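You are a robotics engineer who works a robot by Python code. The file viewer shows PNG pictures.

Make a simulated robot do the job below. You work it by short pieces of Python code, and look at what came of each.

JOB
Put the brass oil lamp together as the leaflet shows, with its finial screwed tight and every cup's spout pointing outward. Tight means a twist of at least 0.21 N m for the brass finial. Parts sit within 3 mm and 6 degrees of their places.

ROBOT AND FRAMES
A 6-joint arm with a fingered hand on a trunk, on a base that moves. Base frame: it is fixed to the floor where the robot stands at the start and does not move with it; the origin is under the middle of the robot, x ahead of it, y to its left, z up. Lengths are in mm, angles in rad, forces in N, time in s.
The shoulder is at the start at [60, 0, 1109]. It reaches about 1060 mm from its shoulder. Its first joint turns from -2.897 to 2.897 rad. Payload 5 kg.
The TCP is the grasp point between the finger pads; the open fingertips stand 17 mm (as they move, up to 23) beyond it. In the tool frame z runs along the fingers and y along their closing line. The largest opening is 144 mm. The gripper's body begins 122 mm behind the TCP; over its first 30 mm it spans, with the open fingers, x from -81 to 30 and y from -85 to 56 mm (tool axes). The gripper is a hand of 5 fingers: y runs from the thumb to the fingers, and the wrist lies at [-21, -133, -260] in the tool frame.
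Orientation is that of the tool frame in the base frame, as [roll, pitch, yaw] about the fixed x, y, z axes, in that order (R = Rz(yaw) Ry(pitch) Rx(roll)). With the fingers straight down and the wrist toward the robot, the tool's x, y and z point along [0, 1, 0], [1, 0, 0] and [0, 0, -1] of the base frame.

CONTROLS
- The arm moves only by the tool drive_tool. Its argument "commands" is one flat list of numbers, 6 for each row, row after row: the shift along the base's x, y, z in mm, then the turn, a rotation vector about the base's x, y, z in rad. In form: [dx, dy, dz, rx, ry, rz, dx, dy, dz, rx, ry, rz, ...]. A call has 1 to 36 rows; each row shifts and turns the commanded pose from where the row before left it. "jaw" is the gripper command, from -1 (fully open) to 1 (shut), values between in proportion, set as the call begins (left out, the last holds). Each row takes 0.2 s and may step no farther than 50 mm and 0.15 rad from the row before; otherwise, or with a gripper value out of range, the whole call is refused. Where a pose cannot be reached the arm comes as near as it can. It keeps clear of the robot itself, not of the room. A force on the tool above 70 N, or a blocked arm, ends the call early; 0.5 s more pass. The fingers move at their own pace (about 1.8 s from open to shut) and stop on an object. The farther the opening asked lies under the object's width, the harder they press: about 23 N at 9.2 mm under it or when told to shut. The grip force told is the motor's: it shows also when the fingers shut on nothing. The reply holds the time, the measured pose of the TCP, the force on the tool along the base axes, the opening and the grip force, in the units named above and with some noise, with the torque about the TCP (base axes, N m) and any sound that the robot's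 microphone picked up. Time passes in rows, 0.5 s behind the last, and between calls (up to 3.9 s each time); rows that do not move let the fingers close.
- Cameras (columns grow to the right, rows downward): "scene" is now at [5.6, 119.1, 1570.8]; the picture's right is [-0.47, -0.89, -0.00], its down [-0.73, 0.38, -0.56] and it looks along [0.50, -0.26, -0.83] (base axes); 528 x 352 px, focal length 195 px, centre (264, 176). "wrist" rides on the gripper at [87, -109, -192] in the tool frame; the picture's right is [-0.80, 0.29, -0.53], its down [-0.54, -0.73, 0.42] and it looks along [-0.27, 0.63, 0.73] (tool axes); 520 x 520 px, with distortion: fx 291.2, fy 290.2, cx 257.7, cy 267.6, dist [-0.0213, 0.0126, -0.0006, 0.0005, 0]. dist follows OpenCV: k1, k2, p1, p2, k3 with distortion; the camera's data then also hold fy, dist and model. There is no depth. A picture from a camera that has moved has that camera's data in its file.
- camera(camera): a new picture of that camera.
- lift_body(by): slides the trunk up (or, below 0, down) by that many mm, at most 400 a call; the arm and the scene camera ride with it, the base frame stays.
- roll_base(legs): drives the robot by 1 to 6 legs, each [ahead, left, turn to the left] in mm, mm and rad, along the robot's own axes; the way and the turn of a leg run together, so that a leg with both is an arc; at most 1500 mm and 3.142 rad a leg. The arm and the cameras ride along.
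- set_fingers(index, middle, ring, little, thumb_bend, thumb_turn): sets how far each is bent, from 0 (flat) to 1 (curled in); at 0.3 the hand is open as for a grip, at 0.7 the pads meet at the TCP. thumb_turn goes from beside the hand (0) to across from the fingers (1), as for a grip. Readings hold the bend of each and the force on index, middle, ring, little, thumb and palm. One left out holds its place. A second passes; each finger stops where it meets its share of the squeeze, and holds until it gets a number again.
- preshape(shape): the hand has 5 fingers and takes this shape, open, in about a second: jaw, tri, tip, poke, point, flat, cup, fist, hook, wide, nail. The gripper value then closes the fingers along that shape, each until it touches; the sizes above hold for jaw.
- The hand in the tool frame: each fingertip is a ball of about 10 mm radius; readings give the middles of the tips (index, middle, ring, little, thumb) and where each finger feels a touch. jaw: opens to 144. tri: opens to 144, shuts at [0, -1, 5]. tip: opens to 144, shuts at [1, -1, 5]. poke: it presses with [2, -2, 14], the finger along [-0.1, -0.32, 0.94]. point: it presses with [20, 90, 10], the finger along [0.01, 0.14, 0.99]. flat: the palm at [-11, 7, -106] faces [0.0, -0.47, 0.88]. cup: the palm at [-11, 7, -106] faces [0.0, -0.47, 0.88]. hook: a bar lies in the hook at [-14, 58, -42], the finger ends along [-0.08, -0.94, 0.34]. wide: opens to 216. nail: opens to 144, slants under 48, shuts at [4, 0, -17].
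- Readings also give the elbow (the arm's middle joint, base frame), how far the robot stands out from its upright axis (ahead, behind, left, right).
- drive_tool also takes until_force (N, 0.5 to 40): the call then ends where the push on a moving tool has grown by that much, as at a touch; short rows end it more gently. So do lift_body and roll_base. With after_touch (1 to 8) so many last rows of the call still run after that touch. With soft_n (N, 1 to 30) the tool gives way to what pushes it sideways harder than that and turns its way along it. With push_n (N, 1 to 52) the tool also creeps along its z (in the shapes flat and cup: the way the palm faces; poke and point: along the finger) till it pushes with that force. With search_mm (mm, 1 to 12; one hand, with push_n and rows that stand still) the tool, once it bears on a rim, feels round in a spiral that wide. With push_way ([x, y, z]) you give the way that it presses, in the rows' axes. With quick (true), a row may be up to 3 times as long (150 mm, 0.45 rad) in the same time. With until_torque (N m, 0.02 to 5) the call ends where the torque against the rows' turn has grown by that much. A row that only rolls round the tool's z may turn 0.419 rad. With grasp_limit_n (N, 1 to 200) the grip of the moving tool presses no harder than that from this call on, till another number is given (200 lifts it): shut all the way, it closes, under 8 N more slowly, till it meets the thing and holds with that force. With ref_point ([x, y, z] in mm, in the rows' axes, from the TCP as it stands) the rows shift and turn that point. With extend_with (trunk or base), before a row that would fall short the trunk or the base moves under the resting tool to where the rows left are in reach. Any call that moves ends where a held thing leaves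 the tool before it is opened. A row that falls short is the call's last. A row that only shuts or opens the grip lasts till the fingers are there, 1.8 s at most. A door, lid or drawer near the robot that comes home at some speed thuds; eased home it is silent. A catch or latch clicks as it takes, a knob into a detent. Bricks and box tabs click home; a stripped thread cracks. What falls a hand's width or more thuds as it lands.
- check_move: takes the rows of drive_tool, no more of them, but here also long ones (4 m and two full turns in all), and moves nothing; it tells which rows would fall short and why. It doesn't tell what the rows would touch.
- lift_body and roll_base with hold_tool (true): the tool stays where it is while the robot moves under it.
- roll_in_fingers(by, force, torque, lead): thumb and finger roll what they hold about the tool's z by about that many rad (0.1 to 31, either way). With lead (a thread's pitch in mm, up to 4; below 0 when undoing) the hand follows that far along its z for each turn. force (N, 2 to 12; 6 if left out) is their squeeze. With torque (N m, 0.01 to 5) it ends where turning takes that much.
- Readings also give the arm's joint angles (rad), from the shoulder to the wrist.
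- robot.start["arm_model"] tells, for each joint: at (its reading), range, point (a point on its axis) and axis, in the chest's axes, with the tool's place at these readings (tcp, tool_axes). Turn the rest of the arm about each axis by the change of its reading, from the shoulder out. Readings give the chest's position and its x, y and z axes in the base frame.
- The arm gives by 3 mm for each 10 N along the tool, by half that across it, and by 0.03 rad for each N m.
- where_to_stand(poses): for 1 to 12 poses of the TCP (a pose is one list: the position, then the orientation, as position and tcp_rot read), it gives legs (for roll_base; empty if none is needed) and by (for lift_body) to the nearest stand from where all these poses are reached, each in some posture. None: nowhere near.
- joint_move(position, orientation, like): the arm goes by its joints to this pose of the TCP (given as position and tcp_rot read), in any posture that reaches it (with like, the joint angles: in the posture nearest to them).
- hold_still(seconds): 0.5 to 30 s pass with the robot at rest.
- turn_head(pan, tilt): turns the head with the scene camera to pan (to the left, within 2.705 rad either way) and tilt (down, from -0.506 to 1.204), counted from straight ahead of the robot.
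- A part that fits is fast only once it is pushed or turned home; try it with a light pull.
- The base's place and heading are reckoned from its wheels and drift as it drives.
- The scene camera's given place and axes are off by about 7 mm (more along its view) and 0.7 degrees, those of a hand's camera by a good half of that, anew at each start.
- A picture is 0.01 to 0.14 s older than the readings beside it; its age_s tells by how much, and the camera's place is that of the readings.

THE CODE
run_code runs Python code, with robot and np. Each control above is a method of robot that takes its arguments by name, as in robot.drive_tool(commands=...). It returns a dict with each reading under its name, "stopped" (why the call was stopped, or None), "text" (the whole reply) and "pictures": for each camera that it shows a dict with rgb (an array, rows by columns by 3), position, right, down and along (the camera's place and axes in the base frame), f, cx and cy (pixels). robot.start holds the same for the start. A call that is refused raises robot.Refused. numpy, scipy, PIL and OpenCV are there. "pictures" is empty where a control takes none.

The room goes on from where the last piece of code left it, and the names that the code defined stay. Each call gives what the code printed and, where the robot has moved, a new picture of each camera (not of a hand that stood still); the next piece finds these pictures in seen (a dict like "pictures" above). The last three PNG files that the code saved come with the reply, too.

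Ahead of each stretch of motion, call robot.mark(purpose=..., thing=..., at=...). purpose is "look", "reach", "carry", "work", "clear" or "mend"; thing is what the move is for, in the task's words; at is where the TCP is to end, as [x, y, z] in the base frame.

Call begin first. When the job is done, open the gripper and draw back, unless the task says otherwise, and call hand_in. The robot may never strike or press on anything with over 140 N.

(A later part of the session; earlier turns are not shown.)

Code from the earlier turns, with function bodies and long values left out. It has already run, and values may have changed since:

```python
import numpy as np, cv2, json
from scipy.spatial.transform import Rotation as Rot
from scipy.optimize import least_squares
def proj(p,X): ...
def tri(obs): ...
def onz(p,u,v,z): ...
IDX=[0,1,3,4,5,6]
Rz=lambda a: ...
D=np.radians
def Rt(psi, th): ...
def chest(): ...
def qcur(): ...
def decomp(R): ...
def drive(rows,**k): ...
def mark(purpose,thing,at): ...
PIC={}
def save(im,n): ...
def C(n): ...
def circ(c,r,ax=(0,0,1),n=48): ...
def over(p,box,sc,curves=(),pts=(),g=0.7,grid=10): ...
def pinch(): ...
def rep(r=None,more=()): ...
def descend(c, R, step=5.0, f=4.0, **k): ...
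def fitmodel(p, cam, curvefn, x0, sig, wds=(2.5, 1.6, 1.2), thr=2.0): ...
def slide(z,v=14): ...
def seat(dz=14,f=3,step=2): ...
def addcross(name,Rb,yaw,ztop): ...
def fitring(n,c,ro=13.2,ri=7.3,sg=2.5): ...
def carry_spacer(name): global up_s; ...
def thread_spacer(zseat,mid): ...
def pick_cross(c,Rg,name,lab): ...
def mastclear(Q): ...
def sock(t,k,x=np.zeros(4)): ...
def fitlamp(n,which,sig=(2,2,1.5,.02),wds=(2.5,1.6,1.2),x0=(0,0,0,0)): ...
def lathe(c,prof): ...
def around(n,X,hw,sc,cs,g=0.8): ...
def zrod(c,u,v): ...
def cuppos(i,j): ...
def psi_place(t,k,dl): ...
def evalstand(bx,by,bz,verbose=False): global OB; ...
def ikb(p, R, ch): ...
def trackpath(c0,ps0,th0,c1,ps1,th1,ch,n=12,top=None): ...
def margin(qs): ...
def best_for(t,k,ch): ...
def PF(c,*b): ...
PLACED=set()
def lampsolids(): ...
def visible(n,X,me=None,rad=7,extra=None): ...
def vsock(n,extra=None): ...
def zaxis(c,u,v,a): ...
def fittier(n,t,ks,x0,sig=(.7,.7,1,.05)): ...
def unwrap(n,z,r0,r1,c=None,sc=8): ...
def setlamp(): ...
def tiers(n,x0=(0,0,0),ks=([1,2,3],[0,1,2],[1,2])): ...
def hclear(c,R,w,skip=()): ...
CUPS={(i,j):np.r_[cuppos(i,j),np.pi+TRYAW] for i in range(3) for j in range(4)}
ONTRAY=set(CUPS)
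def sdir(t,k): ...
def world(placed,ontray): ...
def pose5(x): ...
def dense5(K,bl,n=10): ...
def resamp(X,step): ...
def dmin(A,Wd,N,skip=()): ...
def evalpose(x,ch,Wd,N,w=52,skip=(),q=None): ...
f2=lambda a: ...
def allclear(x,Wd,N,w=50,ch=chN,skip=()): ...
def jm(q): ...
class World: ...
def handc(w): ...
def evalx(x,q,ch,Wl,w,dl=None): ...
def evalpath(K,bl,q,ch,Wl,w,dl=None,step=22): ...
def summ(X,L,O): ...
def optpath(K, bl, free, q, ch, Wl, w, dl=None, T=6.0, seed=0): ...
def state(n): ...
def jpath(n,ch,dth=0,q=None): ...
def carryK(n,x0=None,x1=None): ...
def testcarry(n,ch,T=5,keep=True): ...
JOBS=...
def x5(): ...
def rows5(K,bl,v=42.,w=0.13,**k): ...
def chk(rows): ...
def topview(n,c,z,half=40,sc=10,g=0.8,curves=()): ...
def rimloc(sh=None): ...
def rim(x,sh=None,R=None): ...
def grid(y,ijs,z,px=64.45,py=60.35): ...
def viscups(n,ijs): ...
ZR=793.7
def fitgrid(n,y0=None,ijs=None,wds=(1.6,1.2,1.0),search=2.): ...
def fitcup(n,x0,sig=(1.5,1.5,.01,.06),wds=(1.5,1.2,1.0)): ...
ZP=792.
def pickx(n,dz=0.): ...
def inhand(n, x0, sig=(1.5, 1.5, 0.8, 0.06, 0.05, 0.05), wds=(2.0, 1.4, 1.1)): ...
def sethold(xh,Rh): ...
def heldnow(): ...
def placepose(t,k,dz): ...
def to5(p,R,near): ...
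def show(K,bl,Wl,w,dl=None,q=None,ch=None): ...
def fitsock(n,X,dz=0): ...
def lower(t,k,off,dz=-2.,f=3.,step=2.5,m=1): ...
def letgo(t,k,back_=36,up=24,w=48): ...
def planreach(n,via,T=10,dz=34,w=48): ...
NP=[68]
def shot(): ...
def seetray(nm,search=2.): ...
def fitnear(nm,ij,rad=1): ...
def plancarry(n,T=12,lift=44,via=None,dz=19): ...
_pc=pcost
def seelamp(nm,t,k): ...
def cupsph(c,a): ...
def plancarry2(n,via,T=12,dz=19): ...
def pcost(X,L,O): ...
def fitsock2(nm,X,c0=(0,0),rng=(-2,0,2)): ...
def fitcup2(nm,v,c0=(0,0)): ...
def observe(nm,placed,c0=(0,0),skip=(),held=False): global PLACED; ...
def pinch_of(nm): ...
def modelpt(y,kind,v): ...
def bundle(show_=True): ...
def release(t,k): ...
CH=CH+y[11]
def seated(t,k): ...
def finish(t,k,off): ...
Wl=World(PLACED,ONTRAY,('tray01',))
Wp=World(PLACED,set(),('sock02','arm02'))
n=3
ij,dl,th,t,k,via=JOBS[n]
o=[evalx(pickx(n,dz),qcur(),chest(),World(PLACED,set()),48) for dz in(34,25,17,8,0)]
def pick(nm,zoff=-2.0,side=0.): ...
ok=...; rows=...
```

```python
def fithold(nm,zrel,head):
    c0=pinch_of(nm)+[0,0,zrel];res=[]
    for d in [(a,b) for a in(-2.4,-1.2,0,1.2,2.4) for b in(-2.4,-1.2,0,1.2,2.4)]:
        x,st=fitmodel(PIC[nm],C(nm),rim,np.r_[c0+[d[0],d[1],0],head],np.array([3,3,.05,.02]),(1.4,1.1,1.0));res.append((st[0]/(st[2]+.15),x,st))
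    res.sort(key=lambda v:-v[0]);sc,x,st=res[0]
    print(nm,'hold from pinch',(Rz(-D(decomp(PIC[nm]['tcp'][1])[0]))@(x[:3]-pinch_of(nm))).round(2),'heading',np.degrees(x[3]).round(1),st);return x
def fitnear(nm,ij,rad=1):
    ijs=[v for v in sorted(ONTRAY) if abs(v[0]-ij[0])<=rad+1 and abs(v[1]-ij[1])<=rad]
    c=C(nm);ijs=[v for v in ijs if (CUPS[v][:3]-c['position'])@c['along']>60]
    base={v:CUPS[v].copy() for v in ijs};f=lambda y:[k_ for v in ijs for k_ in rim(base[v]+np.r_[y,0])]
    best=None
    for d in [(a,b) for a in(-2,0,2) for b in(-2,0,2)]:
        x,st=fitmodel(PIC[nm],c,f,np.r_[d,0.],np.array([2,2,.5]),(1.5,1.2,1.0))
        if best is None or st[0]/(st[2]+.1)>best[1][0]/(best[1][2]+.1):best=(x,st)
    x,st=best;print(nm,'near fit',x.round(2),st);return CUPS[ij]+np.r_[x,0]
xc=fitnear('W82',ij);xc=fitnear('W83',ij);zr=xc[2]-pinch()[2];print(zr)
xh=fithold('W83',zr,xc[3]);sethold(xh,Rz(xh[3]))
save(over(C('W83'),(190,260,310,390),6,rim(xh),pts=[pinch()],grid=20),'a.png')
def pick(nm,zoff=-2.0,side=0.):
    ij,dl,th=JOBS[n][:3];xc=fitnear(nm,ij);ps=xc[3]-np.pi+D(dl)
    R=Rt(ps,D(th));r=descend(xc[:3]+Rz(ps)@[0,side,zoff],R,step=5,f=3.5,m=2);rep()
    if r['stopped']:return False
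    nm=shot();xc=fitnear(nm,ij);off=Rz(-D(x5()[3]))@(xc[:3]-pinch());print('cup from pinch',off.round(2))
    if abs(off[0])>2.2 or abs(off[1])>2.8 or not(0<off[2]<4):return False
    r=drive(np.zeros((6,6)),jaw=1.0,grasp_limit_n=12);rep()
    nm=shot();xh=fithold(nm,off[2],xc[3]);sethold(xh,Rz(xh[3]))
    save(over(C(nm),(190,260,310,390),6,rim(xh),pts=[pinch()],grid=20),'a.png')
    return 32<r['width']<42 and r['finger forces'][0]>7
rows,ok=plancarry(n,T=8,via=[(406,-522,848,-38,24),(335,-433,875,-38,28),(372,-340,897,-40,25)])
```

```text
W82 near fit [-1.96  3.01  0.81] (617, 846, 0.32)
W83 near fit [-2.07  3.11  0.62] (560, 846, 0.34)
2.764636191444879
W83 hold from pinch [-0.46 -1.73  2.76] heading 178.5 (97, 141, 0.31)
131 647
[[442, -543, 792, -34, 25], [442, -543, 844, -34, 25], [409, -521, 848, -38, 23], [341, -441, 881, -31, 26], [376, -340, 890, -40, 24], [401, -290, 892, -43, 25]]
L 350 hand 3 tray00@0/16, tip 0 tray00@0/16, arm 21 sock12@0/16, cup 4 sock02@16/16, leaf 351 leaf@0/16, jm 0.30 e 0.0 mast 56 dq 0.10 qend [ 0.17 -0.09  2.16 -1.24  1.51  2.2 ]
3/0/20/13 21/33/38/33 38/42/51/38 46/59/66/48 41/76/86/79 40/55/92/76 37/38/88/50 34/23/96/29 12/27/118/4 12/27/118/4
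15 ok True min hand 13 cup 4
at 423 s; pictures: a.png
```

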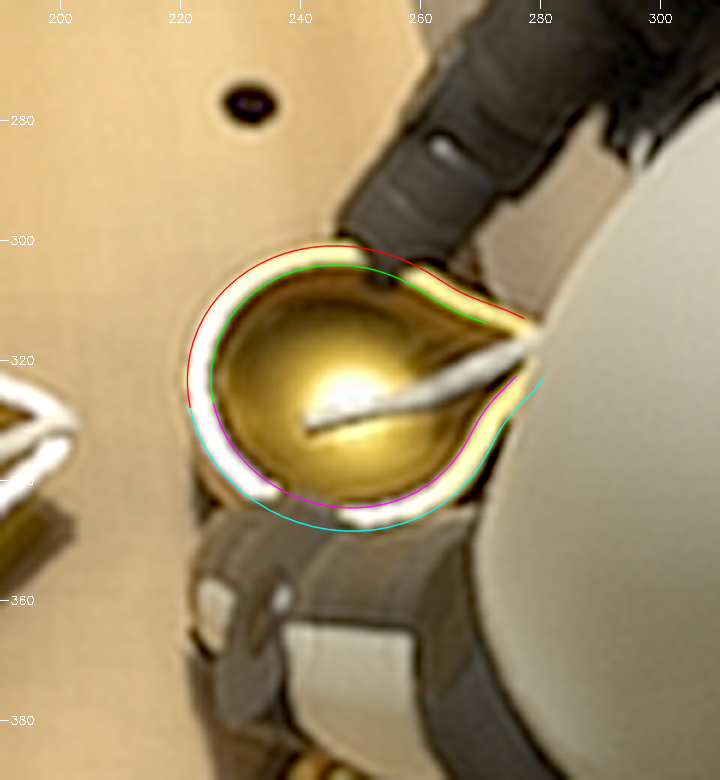

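```python
def locate(nm,t,k,c0=(0,0)):
    L=observe(nm,set(PLACED),c0,skip=((t,k),),held=True);c=C(nm);pc=pinch_of(nm)
    X=np.array([sock(*o[1])+[0,0,CH if o[0]=='c' else 0] for o in L]);U=np.array([o[2] for o in L])
    T=lambda o,X:(X+o[:3]-pc)@Rot.from_rotvec(o[3:]).as_matrix().T+pc
    f=lambda o:np.r_[((proj(c,T(o,X))-U)/0.35).ravel(),(o[:3]-np.r_[c0,0])/[1.5,1.5,1.],o[3:]/.003]
    o=least_squares(f,np.r_[c0,np.zeros(4)],loss='soft_l1');off=T(o.x,sock(t,k)[None])[0]-sock(t,k)
    print(nm,[(a[0],a[1]) for a in L],'res px',(o.fun[:2*len(L)]*.35).round(1).tolist(),'socket offset',off.round(2))
    ch_,Rc=heldnow();xh,Rh=inhand(nm,np.r_[ch_,np.arctan2(Rc[1,0],Rc[0,0])],sig=(1.,1.,.1,.03,.03,.03),wds=(1.3,1.1,1.));print('  held model over socket',(ch_-sock(t,k)).round(1),'seen-model',(xh[:3]-ch_).round(1))
    cv=[circ(T(o.x,sock(*v)[None])[0],r_) for v in vsock(nm)+[(t,k)] for r_ in(9.5,4.2)]
    save(over(c,(0,130,340,470),3,cv+rim(np.r_[ch_,0],R=Rc),g=0.6,grid=50),'a.png');return off
mark('carry','cup 4',placepose(t,k,0)[0]);r=drive(rows);ONTRAY.discard(ij);rep();off=locate(shot(),t,k)
```

```text
t 426.8 pinch [ 401.7 -290.6  892.6] ang [-43.4  25.3  -0.2] F [0.6, 0.4, 0.0] T [-0.01, 0.0, 0.01] w 36.1 g 12.0 ff [10.7, 0.0, 10.7, 0.1] tips [-0.3, 28.2, 5.9] [-0.1, -26.6, 4.8] stop None
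   touch [[1.0, 21.2, 5.1], None, None, None, [-0.6, -17.9, 3.4]]
W84 [('s', (1, 1)), ('s', (2, 2))] res px [0.1, -0.0, -0.1, 0.0] socket offset [ 0.15 -0.03  0.26]
W84 held cup [ 400.2 -291.8  895.3] heading 169.5 tilt [-0.6 -0.7] (95, 141, 0.28) from pinch [-0.4 -1.9  2.8]
  held model over socket [ 0.7 -1.  37.7] seen-model [-0.  -0.2 -0. ]
at 427 s; pictures: scene, wrist, a.png
```

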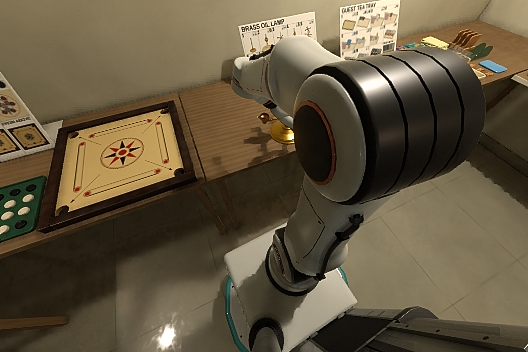

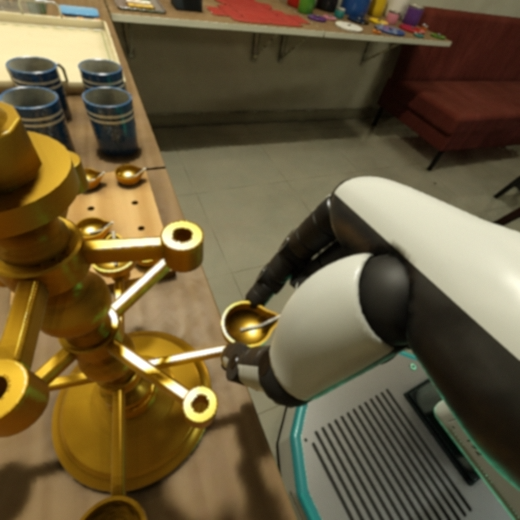

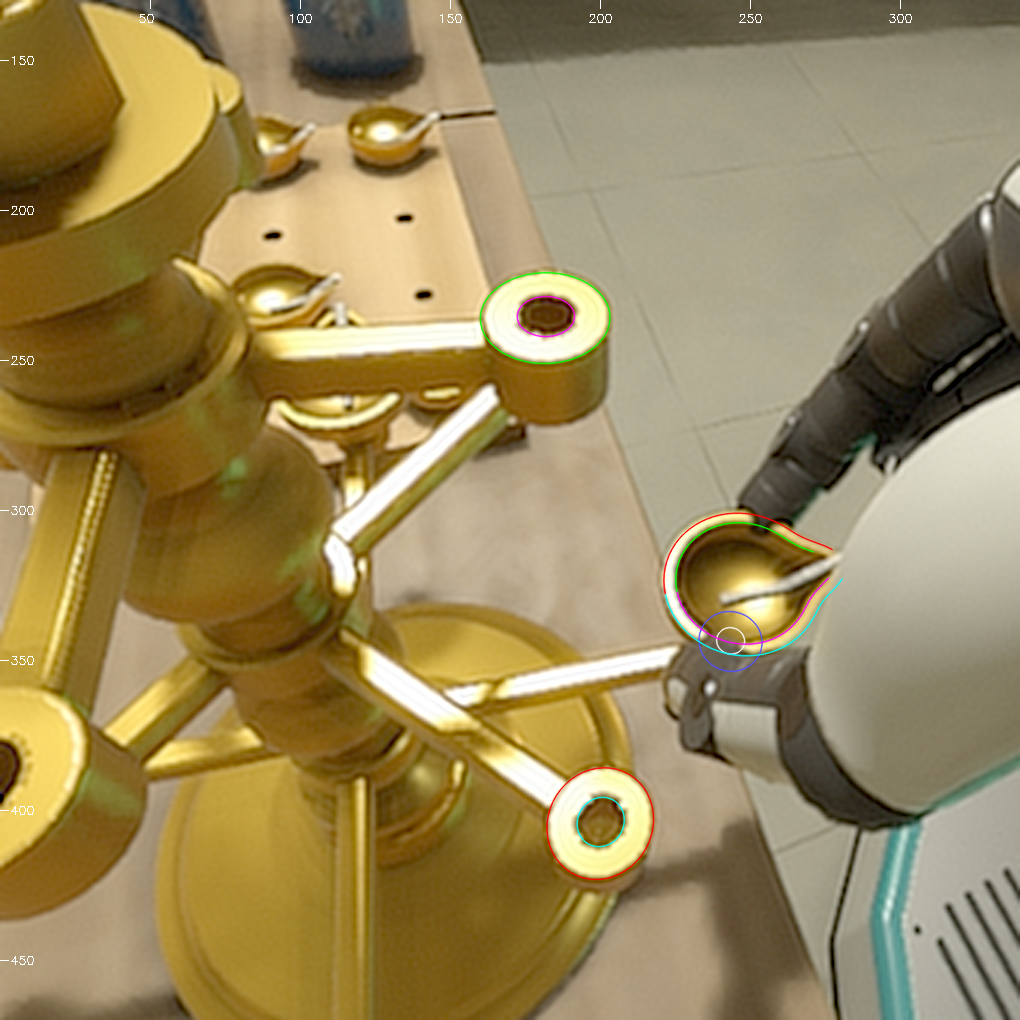

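```python
nm=finish(t,k,off[:2]+[0,0.1])
```

```text
t 429.6 pinch [ 401.7 -288.7  871.5] ang [-43.7  24.9   0.3] F [-0.4, 0.0, 1.8] T [-0.04, 0.01, -0.02] w 35.5 g 12.1 ff [11.3, 0.0, 10.5, 0.1] tips [-0.3, 28.3, 4.7] [0.5, -27.4, 3.7] stop stopped in row 10: the force on the tool changed by as much as was asked; the commanded pose now lies on the row's line, as far along as the tool got
   touch [[0.7, 21.6, 5.0], None, None, None, [0.0, -19.2, 3.0]]
   stopped in row 10 the force on the tool changed by as much as was asked; the commanded pose now lies on the row's line, as far along as the tool got
rim over socket [ 0.7  0.9 16.6]
[[402, -289, 871, -44, 25], [398, -285, 882, -44, 25], [376, -264, 895, -44, 25]]
L 45 hand 5 sock11@0/3, tip 30 sock11@1/3, arm 111 sock22@0/3, leaf 411 leaf@0/3, jm 0.32 e 0.0 mast 56 dq 0.04 qend [ 0.1  -0.18  2.24 -1.24  1.57  2.21]
5/36/111 26/33/136 38/40/150
t 432.3 pinch [ 376.6 -263.8  894. ] ang [-43.8  25.2   0.4] F [-0.3, 0.5, -0.3] T [0.02, -0.01, -0.02] w 48.2 g 0.0 ff [0.1, 0.0, 0.0, 0.1] tips [-0.2, 33.3, 5.7] [-0.6, -34.9, 4.1] stop None
placed (0, 2) spout error -1.4 [ 0.9  1.8 17.9] (141, 141, 0.31)
at 432 s; pictures: scene, wrist, a.png
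```

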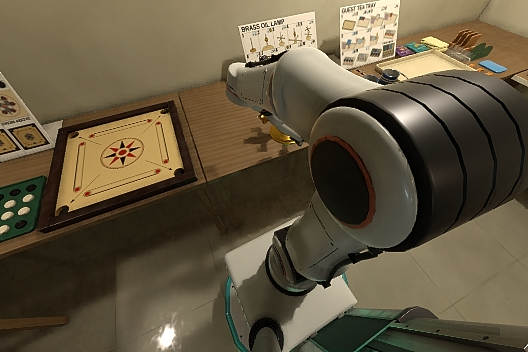

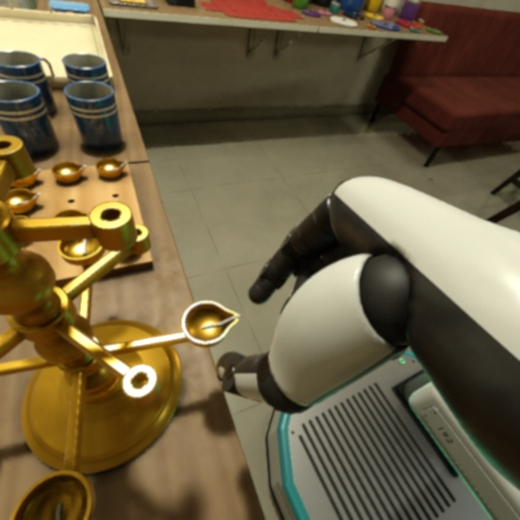

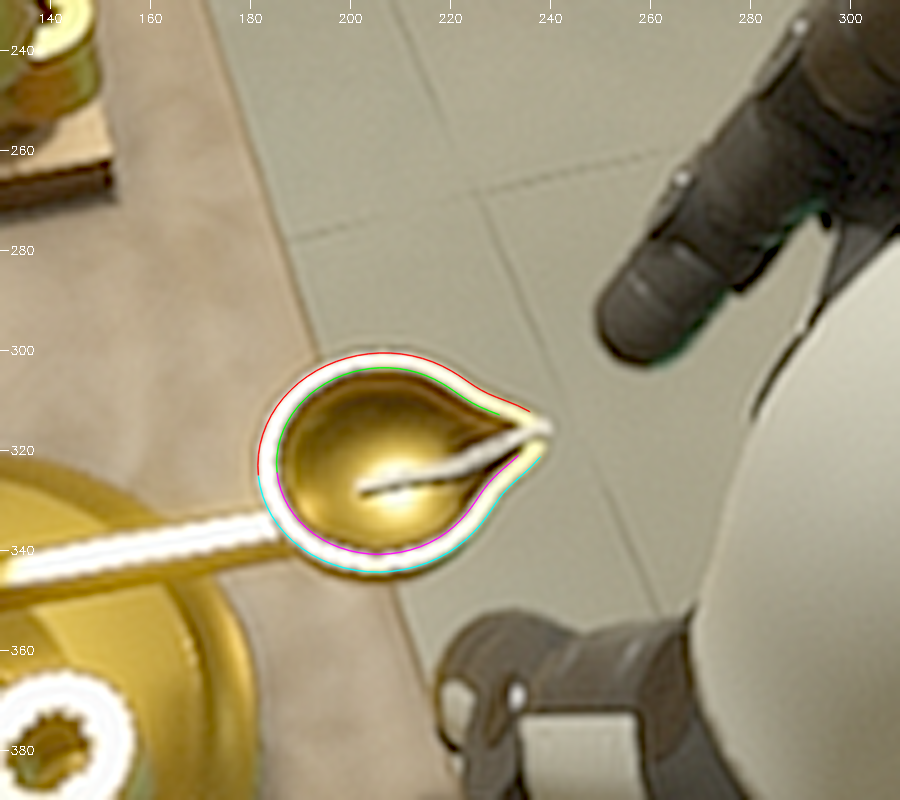

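```python
CUPS.update(grid(np.r_[506.2,-548.8,D(-3.97)],list(CUPS),ZR,64.05,60.0))
def table(ij,tk,dls,ths,ch=None,placed=None,ontray=None):
    ch=chest() if ch is None else np.array(ch,float);placed=PLACED if placed is None else placed;ontray=ONTRAY if ontray is None else ontray
    Wl=World(placed,ontray-{ij});Wp=World(placed,set(),('sock%d%d'%tk,'arm%d%d'%tk));print(ij,'->',tk,ch)
    for th_ in ths:
        row=[]
        for dl_ in dls:
            x=np.r_[CUPS[ij][:2],ZP,-3.9+dl_,th_];q,e=ikb(*pose5(x),ch);o=[evalx(x+[0,0,dz,0,0],q,ch,Wl,48) for dz in(0,20,45)]
            xp_=np.r_[sock(*tk)+[0,0,35],psi_place(*tk,dl_),th_];q2,e2=ikb(*pose5(xp_),ch);o2=[evalx(xp_-[0,0,dz,0,0],q2,ch,Wp,w_) for dz,w_ in((0,40),(19,48),(8,48))]
            g=lambda O,k_:min(a[k_][0] for a in O)
            row.append('%3d: %2.0f/%2.0f/%3.0f %5.2f > %2.0f %5.2f%s%s'%(dl_,g(o,'tip'),g(o,'hand'),g(o,'arm'),min(a['jm'] for a in o) if q[5]>0 else -1,min(g(o2,'hand'),g(o2,'arm')),min(a['jm'] for a in o2) if e2<1 and q2[5]>0 else -1,'*' if o2[0]['mast']<25 else ' ','m' if o[0]['mast']<25 else ' '))
        print(th_,'|'.join(row))
table((0,0),(1,2),(5,12,18,24),(20,25,30,34))
table((0,0),(1,1),(0,5,12,18),(20,25,30))
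table((0,3),(1,1),(-15,-8,0,8),(10,16,22))
table((1,1),(1,1),(-8,0,8),(10,16,22))
```

```text
(0, 0) -> (1, 2) [-43.7 -41.1 929.7]
20   5: 27/-2/ 50  0.23 > 22  0.30  | 12: 24/10/ 63  0.12 > 17  0.34  | 18: 22/21/ 74  0.07 > 12  0.38  | 24: 20/21/ 85  0.10 >  7  0.43  
25   5: 28/15/ 59  0.10 > 24  0.31  | 12: 24/27/ 73 -0.01 > 19  0.36  | 18: 22/24/ 85  0.02 > 15  0.40  | 24: 20/21/ 96  0.12 > 10  0.45  
30   5: 28/24/ 69 -0.01 > 26  0.32  | 12: 25/28/ 84 -0.04 > 21  0.38  | 18: 22/24/ 96  0.08 > 17  0.43  | 24: 20/22/108  0.20 > 12  0.48  
34   5: 28/26/ 77 -1.00 > 27  0.33  | 12: 25/29/ 93  0.03 > 23  0.39  | 18: 22/25/105  0.16 > 18  0.45  | 24: 21/22/117  0.28 > 14  0.51  
(0, 0) -> (1, 1) [-43.7 -41.1 929.7]
20   0: 27/-10/ 41  0.32 > 24  0.63  |  5: 27/-2/ 50  0.23 > 21  0.59  | 12: 24/10/ 63  0.12 > 16  0.53  | 18: 22/21/ 74  0.07 > 12  0.48  
25   0: 28/ 6/ 49  0.20 > 27  0.60  |  5: 28/15/ 59  0.10 > 23  0.55  | 12: 24/27/ 73 -0.01 > 18  0.49  | 18: 22/24/ 85  0.02 > 14  0.44  
30   0: 28/20/ 58  0.10 > 28  0.58  |  5: 28/24/ 69 -0.01 > 25  0.53  | 12: 25/28/ 84 -0.04 > 20  0.46  | 18: 22/24/ 96  0.08 > 16  0.40  
(0, 3) -> (1, 1) [-43.7 -41.1 929.7]
10 -15: 28/17/114  0.76 > 11  0.43  | -8: 31/13/126  0.65 > 17  0.54  |  0: 32/11/143  0.54 > 20  0.66  |  8: 32/10/160  0.45 > 14  0.64  
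16 -15: 28/20/121  0.60 > 16  0.51  | -8: 31/15/137  0.49 > 22  0.62  |  0: 32/12/154  0.39 > 23  0.65  |  8: 32/10/168  0.32 > 17  0.59  
22 -15: 28/24/127  0.44 > 19  0.57  | -8: 31/18/145  0.33 > 25  0.68  |  0: 32/13/161  0.24 > 25  0.62  |  8: 32/10/174  0.21 > 20  0.55  
(1, 1) -> (1, 1) [-43.7 -41.1 929.7]
10  -8: 26/26/  8  0.76 > 17  0.54  |  0: 29/24/ 21  0.63 > 20  0.66  |  8: 25/23/ 36  0.51 > 14  0.64  
16  -8: 26/23/ 13  0.61 > 22  0.62  |  0: 30/21/ 32  0.47 > 23  0.65  |  8: 26/22/ 52  0.35 > 17  0.59  
22  -8: 27/19/ 25  0.46 > 25  0.68  |  0: 30/19/ 48  0.32 > 25  0.62  |  8: 26/22/ 69  0.20 > 20  0.55
at 432 s; pictures: none, as the robot has not moved
```

```python
A,e1=tri([(C('W62'),198.5,169),(C('W61'),409,523-0)]) if False else (None,None)
Bc,e=tri([(C('W62'),89.5,179),(C('W77'),263,163),(C('W61'),410,441)]);print('far mug rim',Bc.round(1),e)
zt=Bc[2]
c=C('W62')
for l_,r_ in(((163,169),(234,168)),((48,183),(131,175))):
    a,b=onz(c,*l_,zt),onz(c,*r_,zt);print(((a+b)/2).round(1),np.linalg.norm(a-b).round(1))
M1=(onz(c,163,169,zt)+onz(c,234,168,zt))/2
save(np.hstack([over(C(k_),bx,3,[circ(M1,41),circ(Bc,41),circ(M1*[1,1,0]+[0,0,761],36)],grid=50) for k_,bx in(('W62',(30,90,270,290)),('W77',(200,100,440,300)))]),'a.png')
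```

```text
far mug rim [ 542.  -807.   855.9] [1.4, 1.1, 2.3]
[ 429.6 -794.   855.9] 78.1
[ 541.4 -804.6  855.9] 80.4
at 432 s; pictures: a.png
```

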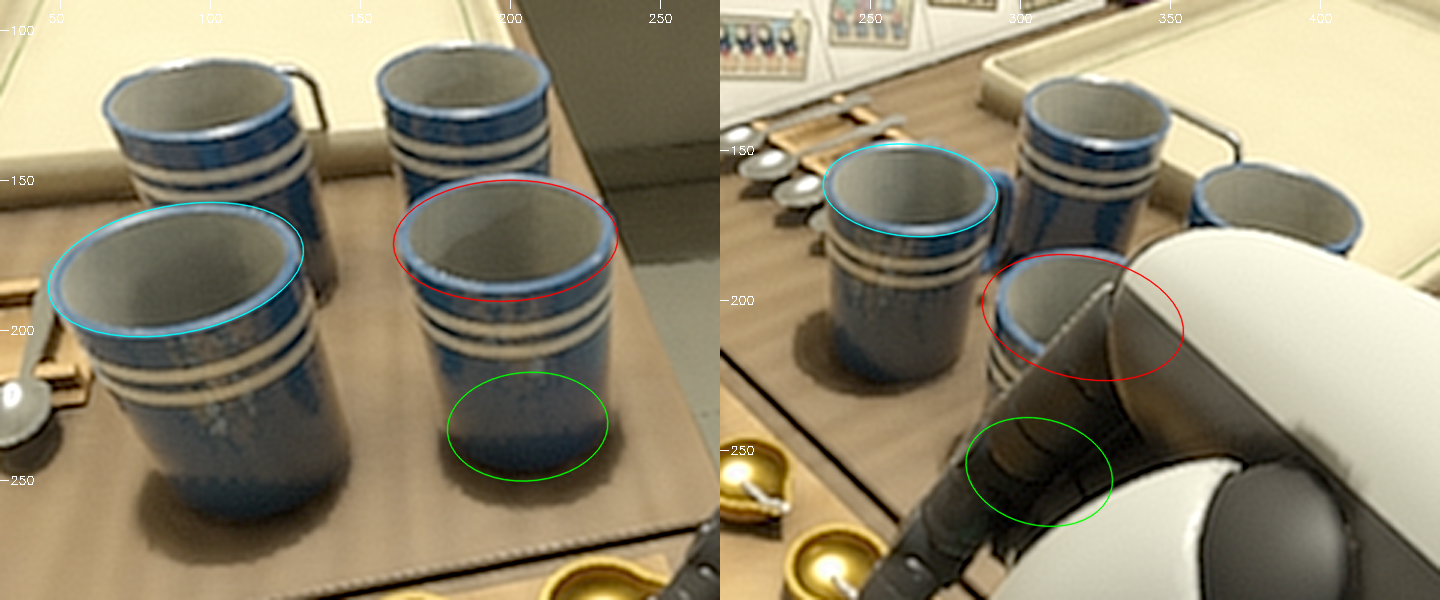

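```python
MUGS=[];MUG2=[np.array([429.6,-795,0]),np.array([541.6,-805.5,0]),np.array([440,-900,0]),np.array([553,-912,0])]
_world=world
def world(placed,ontray):
    Wd,N=_world(placed,ontray);M=np.array([np.r_[m+Rz(a)@[33,0,z],8.5] for m in MUG2 for a in np.arange(20)*np.pi/10 for z in(850,836,820)])
    return np.vstack([Wd,M]),np.r_[N,['mug']*len(M)]
table((0,3),(1,1),(-15,-8,0),(16,22))
JOBS[4]=((0,0),23,31,1,2,[(425,-470,870,26,28),(400,-425,945,45,29),(412,-392,968,54,31)])
n=4;ij,dl,th,t,k,via=JOBS[n]
rows,ok=planreach(n,[(330,-310,905,-32,14),(350,-430,895,-2,6),(420,-485,860,19,20)],T=20)
X,L,O=None,None,None
```

```text
(0, 3) -> (1, 1) [-43.7 -41.1 929.7]
16 -15: 28/28/121  0.60 > 16  0.51  | -8: 31/24/137  0.49 > 22  0.62  |  0: 35/20/154  0.39 > 23  0.65  
22 -15: 28/31/127  0.44 > 19  0.57  | -8: 31/26/145  0.33 > 25  0.68  |  0: 35/22/161  0.24 > 25  0.62  
364 644
[[377, -264, 894, -44, 25], [339, -327, 921, -25, 6], [334, -403, 946, -7, 10], [406, -486, 885, 18, 24], [446, -485, 826, 19, 31]]
L 353 hand 32 cup02@0/17, tip 12 cup02@0/17, arm 119 sock12@17/17, leaf 355 leaf@17/17, jm 0.22 e 0.0 mast 31 dq 0.29 qend [ 1.    0.17  2.09  1.13  0.32 -0.74]
32/11/150 39/22/131 47/33/127 68/64/138 71/67/149 67/65/152 67/70/156 65/57/156 46/40/131 41/25/118
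15 ok True
at 432 s; pictures: none, as the robot has not moved
```

```python
mark('reach','cup 5',pose5(pickx(n))[0]);r=drive(rows);rep();print(qcur()[IDX])
nm=shot();xc=fitnear(nm,ij);print((xc[:3]-pinch()).round(1))
save(over(C(nm),(120,230,340,430),4,[k_ for v in sorted(ONTRAY) for k_ in rim(CUPS[v]+xc-CUPS[ij])],pts=[pinch()],grid=50),'b.png')
if r['stopped'] is None and np.linalg.norm((xc[:2]-pinch()[:2]))<5 and qcur()[5]>0.2:
    ok=pick(nm);print(ok,qcur()[IDX])
    if ok:rows,ok=plancarry(n,T=12)
```

```text
t 436.5 pinch [ 447.  -483.9  828.3] ang [19.  30.7 -0.1] F [0.4, 0.2, 0.3] T [-0.01, 0.01, 0.0] w 48.2 g 0.2 ff [0.0, 0.0, 0.1, 0.1] tips [-0.2, 33.3, 5.7] [-0.6, -34.9, 4.1] stop None
[ 0.983  0.164  2.087  1.112  0.309 -0.719]
W86 near fit [-0.21  0.47  0.46] (303, 564, 0.28)
[ -0.7  -0.2 -34.1]
W86 near fit [-0.21  0.47  0.46] (303, 564, 0.28)
t 438.6 pinch [ 443.5 -484.4  791.3] ang [19.3 31.1 -0.4] F [0.2, 0.5, 0.0] T [-0.01, 0.03, 0.0] w 48.2 g 0.0 ff [0.0, 0.1, 0.0, 0.0] tips [-0.2, 33.3, 5.7] [-0.6, -34.9, 4.1] stop None
W87 near fit [-2.48 -0.24  0.13] (326, 564, 0.27)
cup from pinch [ 0.34 -0.54  2.55]
t 440.9 pinch [ 443.6 -484.5  791.5] ang [19.4 31.1 -0.5] F [-0.2, -0.7, 1.1] T [0.01, -0.03, 0.06] w 36.7 g 12.4 ff [10.6, 0.1, 10.8, 0.0] tips [1.2, 27.2, 4.4] [-0.1, -28.7, 3.5] stop None
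   mean force [-0.22, 0.12, 0.16]
   touch [[-1.2, 19.7, 4.1], None, None, None, [2.6, -21.3, 5.0]]
W88 hold from pinch [0.55 0.05 2.55] heading 175.5 (88, 141, 0.29)
True [ 0.988  0.225  2.119  1.48   0.297 -1.094]
264 395
[[444, -484, 791, 19, 31], [444, -484, 843, 19, 31], [423, -464, 864, 27, 31], [413, -404, 937, 46, 31], [428, -384, 959, 52, 29], [434, -356, 966, 57, 31]]
L 239 hand 14 sock23@11/11, tip 17 sock23@11/11, arm 111 sock12@0/11, cup 5 sock12@11/11, leaf 355 leaf@0/11, jm 0.21 e 0.0 mast 107 dq 0.19 qend [ 1.04 -0.01  1.92  0.57  1.14 -1.02]
27/26/111/47 43/43/125/49 52/42/157/32 50/36/181/34 41/29/192/23 34/25/187/9 13/16/181/4
13 ok False min hand 14 cup 3
at 441 s; pictures: scene, wrist, b.png, a.png
```

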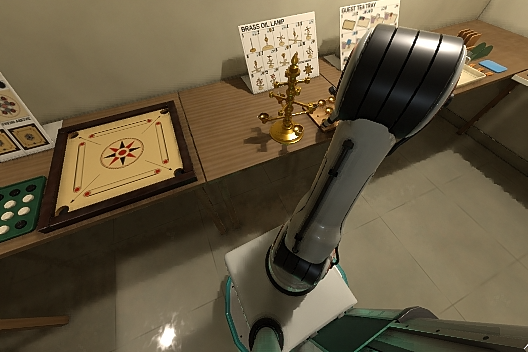

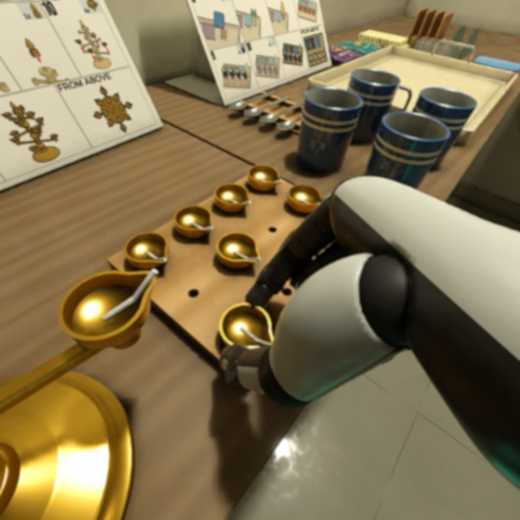

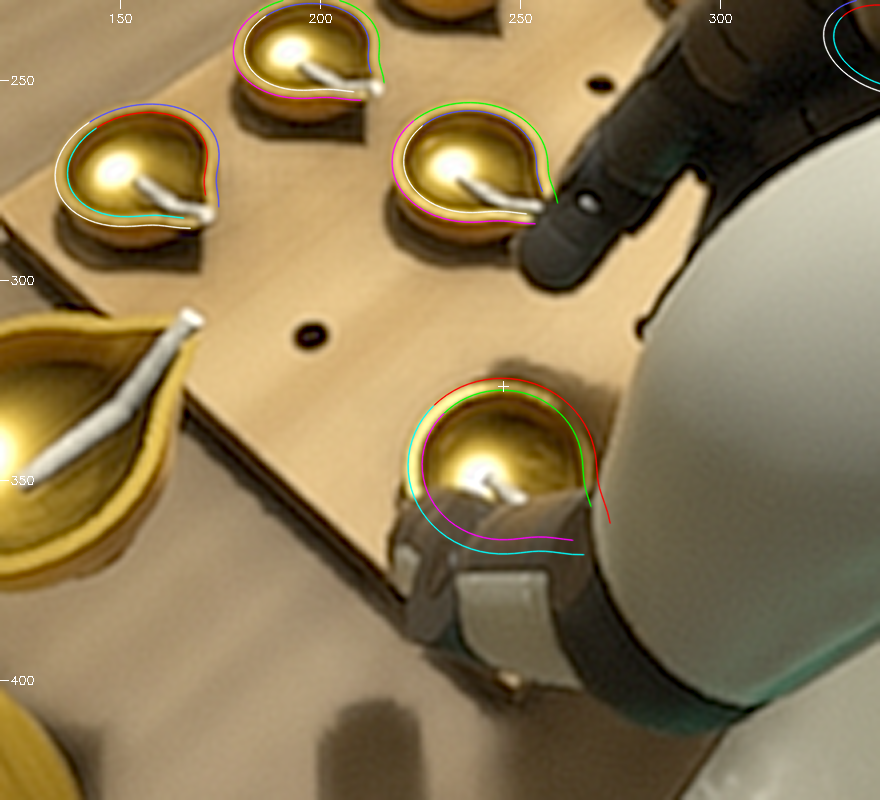

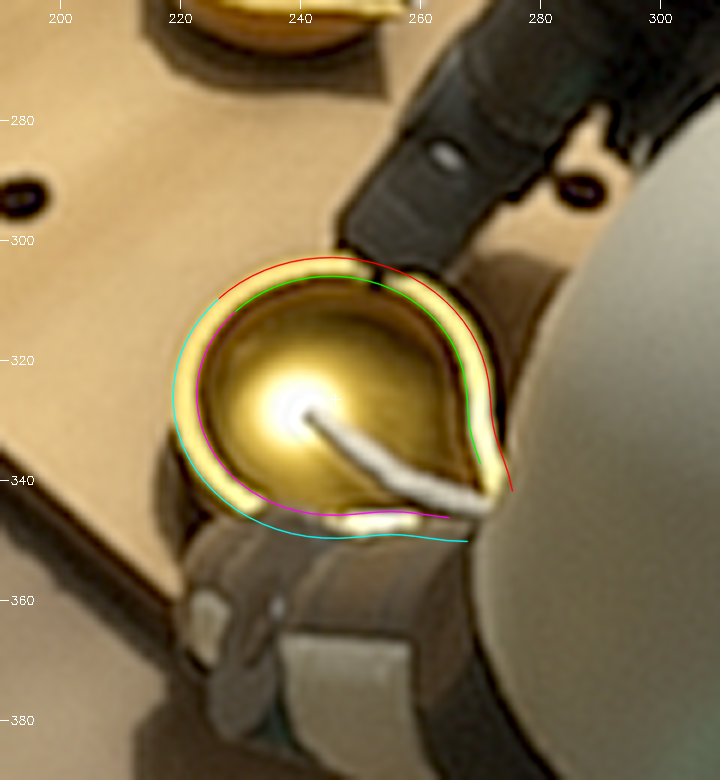

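```python
def pcost(X,L,O):
    c=_pc(X,L,O)+0.5*np.linalg.norm(np.diff(X[:,:3],axis=0),axis=1).sum()
    if 'cup' in O[0]:
        c+=0.04*((X[:,4]-X[0,4])**2).sum();d=np.linalg.norm(X[:,:2]-X[-1,:2],axis=1);c+=6*(np.maximum(0,X[-1,2]+np.minimum(d,20)*.1-X[:,2])[d<42]**2).sum()
    return c
rows,ok=plancarry(n,T=8,via=[(423,-464,868,27,31),(403,-418,950,46,31),(418,-386,972,54,31)])
if ok:
    mark('carry','cup 5',placepose(t,k,0)[0]);r=drive(rows);ONTRAY.discard(ij);rep();off=locate(shot(),t,k)
```

```text
162 419
[[444, -484, 791, 19, 31], [444, -484, 843, 19, 31], [423, -461, 868, 27, 33], [403, -410, 948, 46, 31], [413, -393, 970, 53, 31], [434, -356, 966, 57, 31]]
L 255 hand 14 sock23@12/12, tip 17 sock23@12/12, arm 111 sock12@0/12, cup 5 sock12@12/12, leaf 355 leaf@0/12, jm 0.21 e 0.0 mast 107 dq 0.19 qend [ 1.04 -0.01  1.92  0.57  1.14 -1.02]
27/26/111/47 43/43/125/49 50/40/156/32 55/41/184/38 54/42/205/36 56/42/210/30 13/16/181/4 13/16/181/4
13 ok True min hand 14 cup 5
t 443.9 pinch [ 432.8 -356.2  965.6] ang [57.  30.9 -0.2] F [0.1, 0.6, -0.9] T [0.01, 0.01, 0.02] w 36.6 g 12.2 ff [10.6, 0.0, 10.5, 0.0] tips [1.2, 27.2, 4.4] [-0.1, -28.7, 3.5] stop None
   touch [[0.1, 19.8, 4.0], None, None, None, [1.9, -21.3, 5.3]]
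W89 [('s', (1, 1)), ('s', (2, 1)), ('s', (2, 2)), ('s', (2, 3)), ('c', (0, 2))] res px [-0.1, 0.5, 0.2, -0.2, -0.3, -0.2, -0.1, 0.1, 1.2, -0.0] socket offset [ 0.25 -0.94 -0.63]
W89 held cup [ 433.4 -355.8  968.1] heading -146.1 tilt [ 0.  -0.1] (77, 141, 0.34) from pinch [ 0.7 -0.3  2.6]
  held model over socket [-1.   0.1 36.8] seen-model [ 0.3 -0.1  0. ]
at 444 s; pictures: scene, wrist, a.png
```

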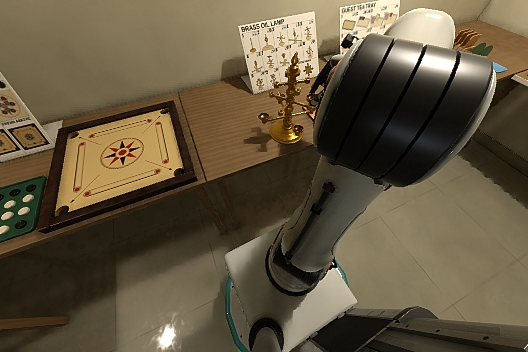

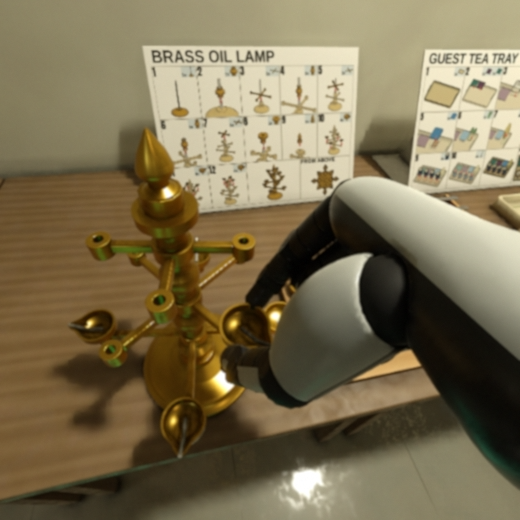

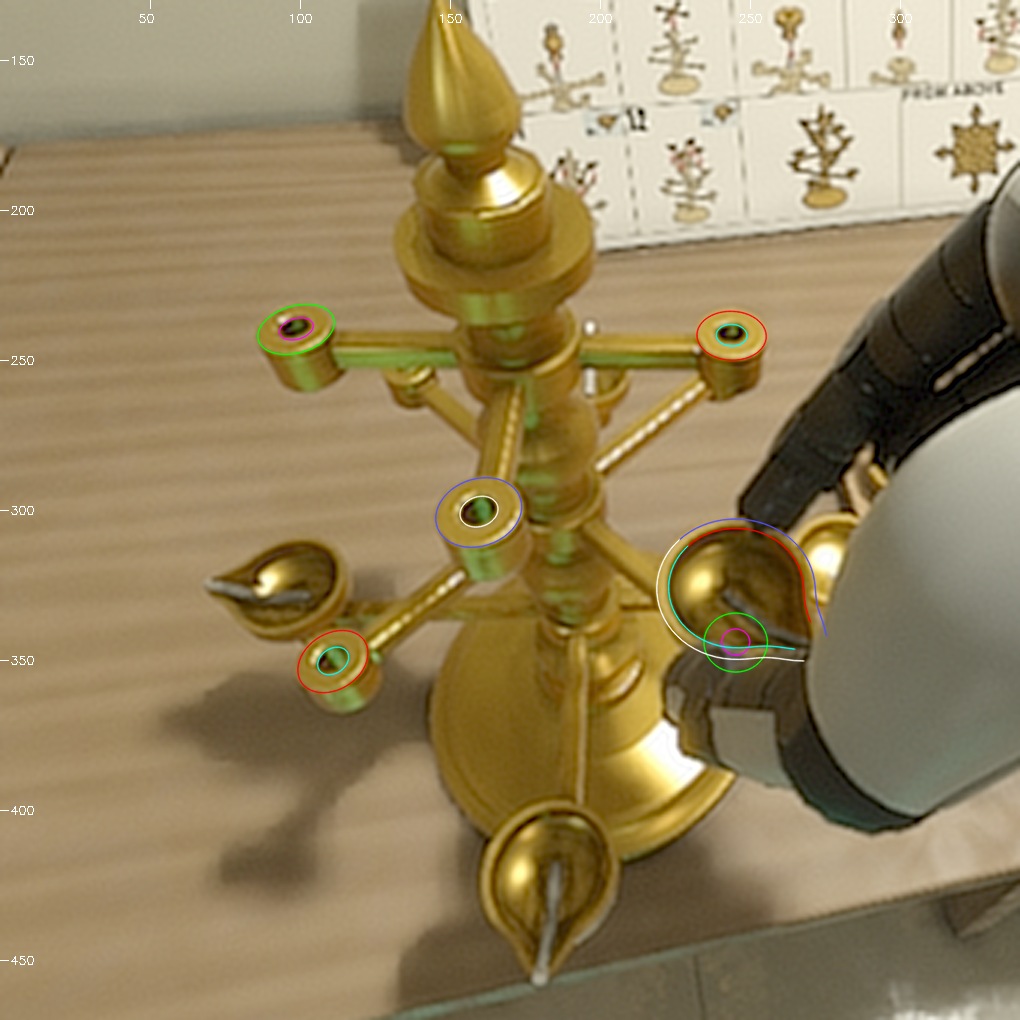

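```python
nm=finish(t,k,off[:2]+[-0.15,0.1])
```

```text
t 445.6 pinch [ 436.5 -357.1  956.1] ang [57.8 31.2 -0.4] F [-1.7, -0.3, -0.4] T [0.03, 0.08, -0.03] w 38.0 g 11.8 ff [10.4, 0.1, 11.6, 0.0] tips [1.2, 27.2, 4.4] [2.1, -29.5, 3.6] stop stopped in row 6: the force on the tool changed by as much as was asked; the commanded pose now lies on the row's line, as far along as the tool got
   touch [[-0.3, 20.5, 4.6], None, None, None, [2.5, -20.4, 5.0]]
   stopped in row 6 the force on the tool changed by as much as was asked; the commanded pose now lies on the row's line, as far along as the tool got
rim over socket [ 2.7 -0.7 27.3]
NOT SEATED
at 446 s; pictures: scene, wrist
```

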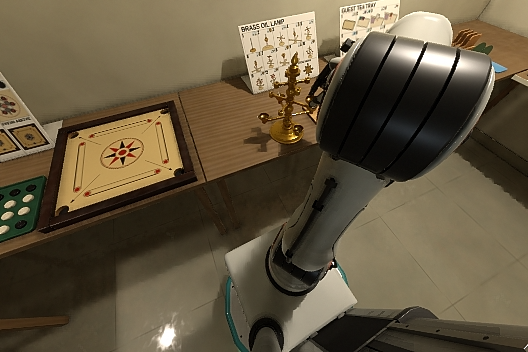

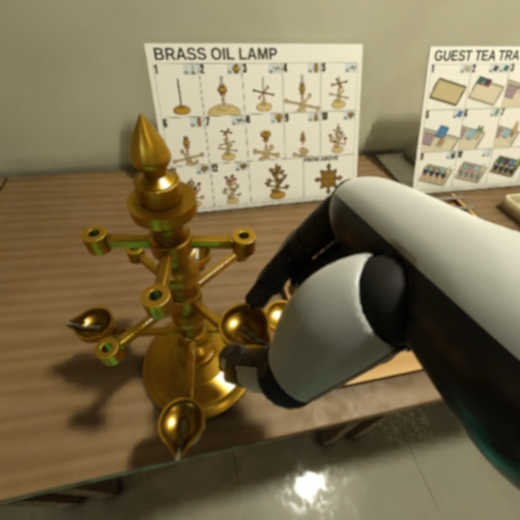

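```python
nm='W%d'%NP[0];off=locate(nm,t,k)
```

```text
W90 [('s', (1, 1)), ('s', (2, 1)), ('s', (2, 2)), ('s', (2, 3)), ('c', (0, 2))] res px [-0.0, -0.2, -0.0, -0.2, -0.4, 0.0, 0.0, 0.2, 1.1, 0.2] socket offset [ 0.84 -0.99 -0.92]
W90 held cup [ 437.6 -356.2  958.7] heading -146.9 tilt [-2.3  1.5] (65, 141, 0.34) from pinch [ 1.4 -0.5  2.6]
  held model over socket [ 2.7 -0.7 27.3] seen-model [0.9 0.4 0. ]
at 446 s; pictures: a.png
```

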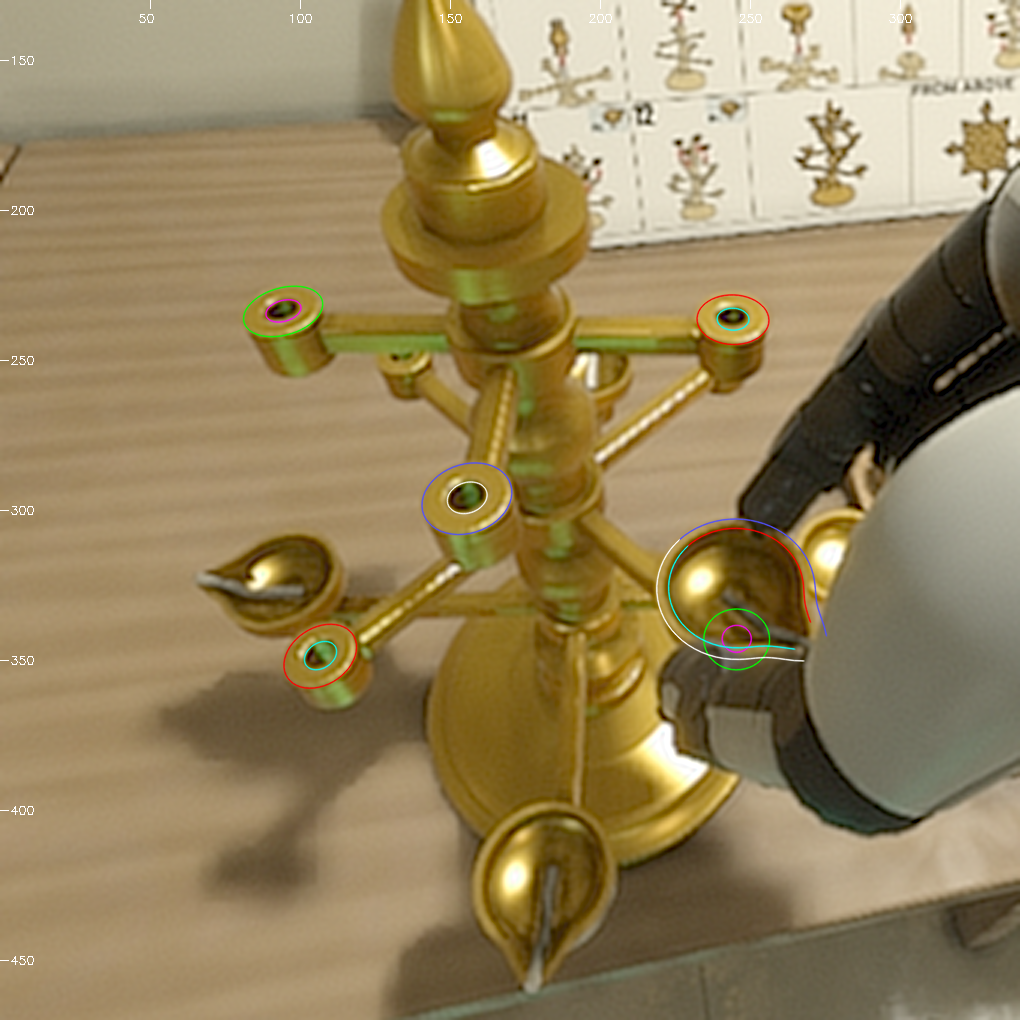

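```python
rows=np.zeros((7,6));rows[0,:3]=[-2.0,-0.3,0.3];rows[1:,2]=-2.3
r=drive(rows,until_force=3);rep();print((heldnow()[0]-sock(t,k)).round(1))
if (r['stopped'] or r['wrist_force'][2]>0.6) and seated(t,k):nm=release(t,k)
else:off=locate(shot(),t,k)
```

```text
t 447.7 pinch [ 433.2 -356.8  946.2] ang [57.8 31.3 -0.5] F [0.1, 0.0, 1.0] T [0.0, 0.0, 0.01] w 38.1 g 11.9 ff [10.5, 0.1, 10.3, 0.1] tips [1.0, 27.9, 4.1] [0.3, -28.0, 3.9] stop stopped in row 7: the force on the tool changed by as much as was asked; the commanded pose now lies on the row's line, as far along as the tool got
   touch [[0.0, 21.3, 4.4], None, None, None, [1.2, -19.4, 3.6]]
   stopped in row 7 the force on the tool changed by as much as was asked; the commanded pose now lies on the row's line, as far along as the tool got
[-0.6 -0.4 17.4]
[[433, -357, 946, 58, 31], [430, -361, 957, 58, 31], [414, -387, 970, 58, 31]]
L 45 hand 19 sock23@0/3, tip 26 sock23@1/3, arm 172 sock22@0/3, leaf 396 leaf@0/3, jm 0.52 e 0.0 mast 107 dq 0.04 qend [ 1.11  0.05  1.85  0.54  1.23 -1.09]
18/29/172 33/33/199 46/44/213
t 450.4 pinch [ 414.8 -387.9  971. ] ang [57.5 31.4 -0.1] F [0.1, -0.2, -0.5] T [0.0, -0.01, -0.02] w 48.9 g 0.1 ff [0.0, 0.1, 0.0, 0.1] tips [0.3, 34.3, 5.7] [0.5, -34.8, 4.5] stop None
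placed (1, 2) spout error -0.7 [ 1.1 -2.  17.9] (105, 141, 0.28)
at 450 s; pictures: scene, wrist, a.png
```

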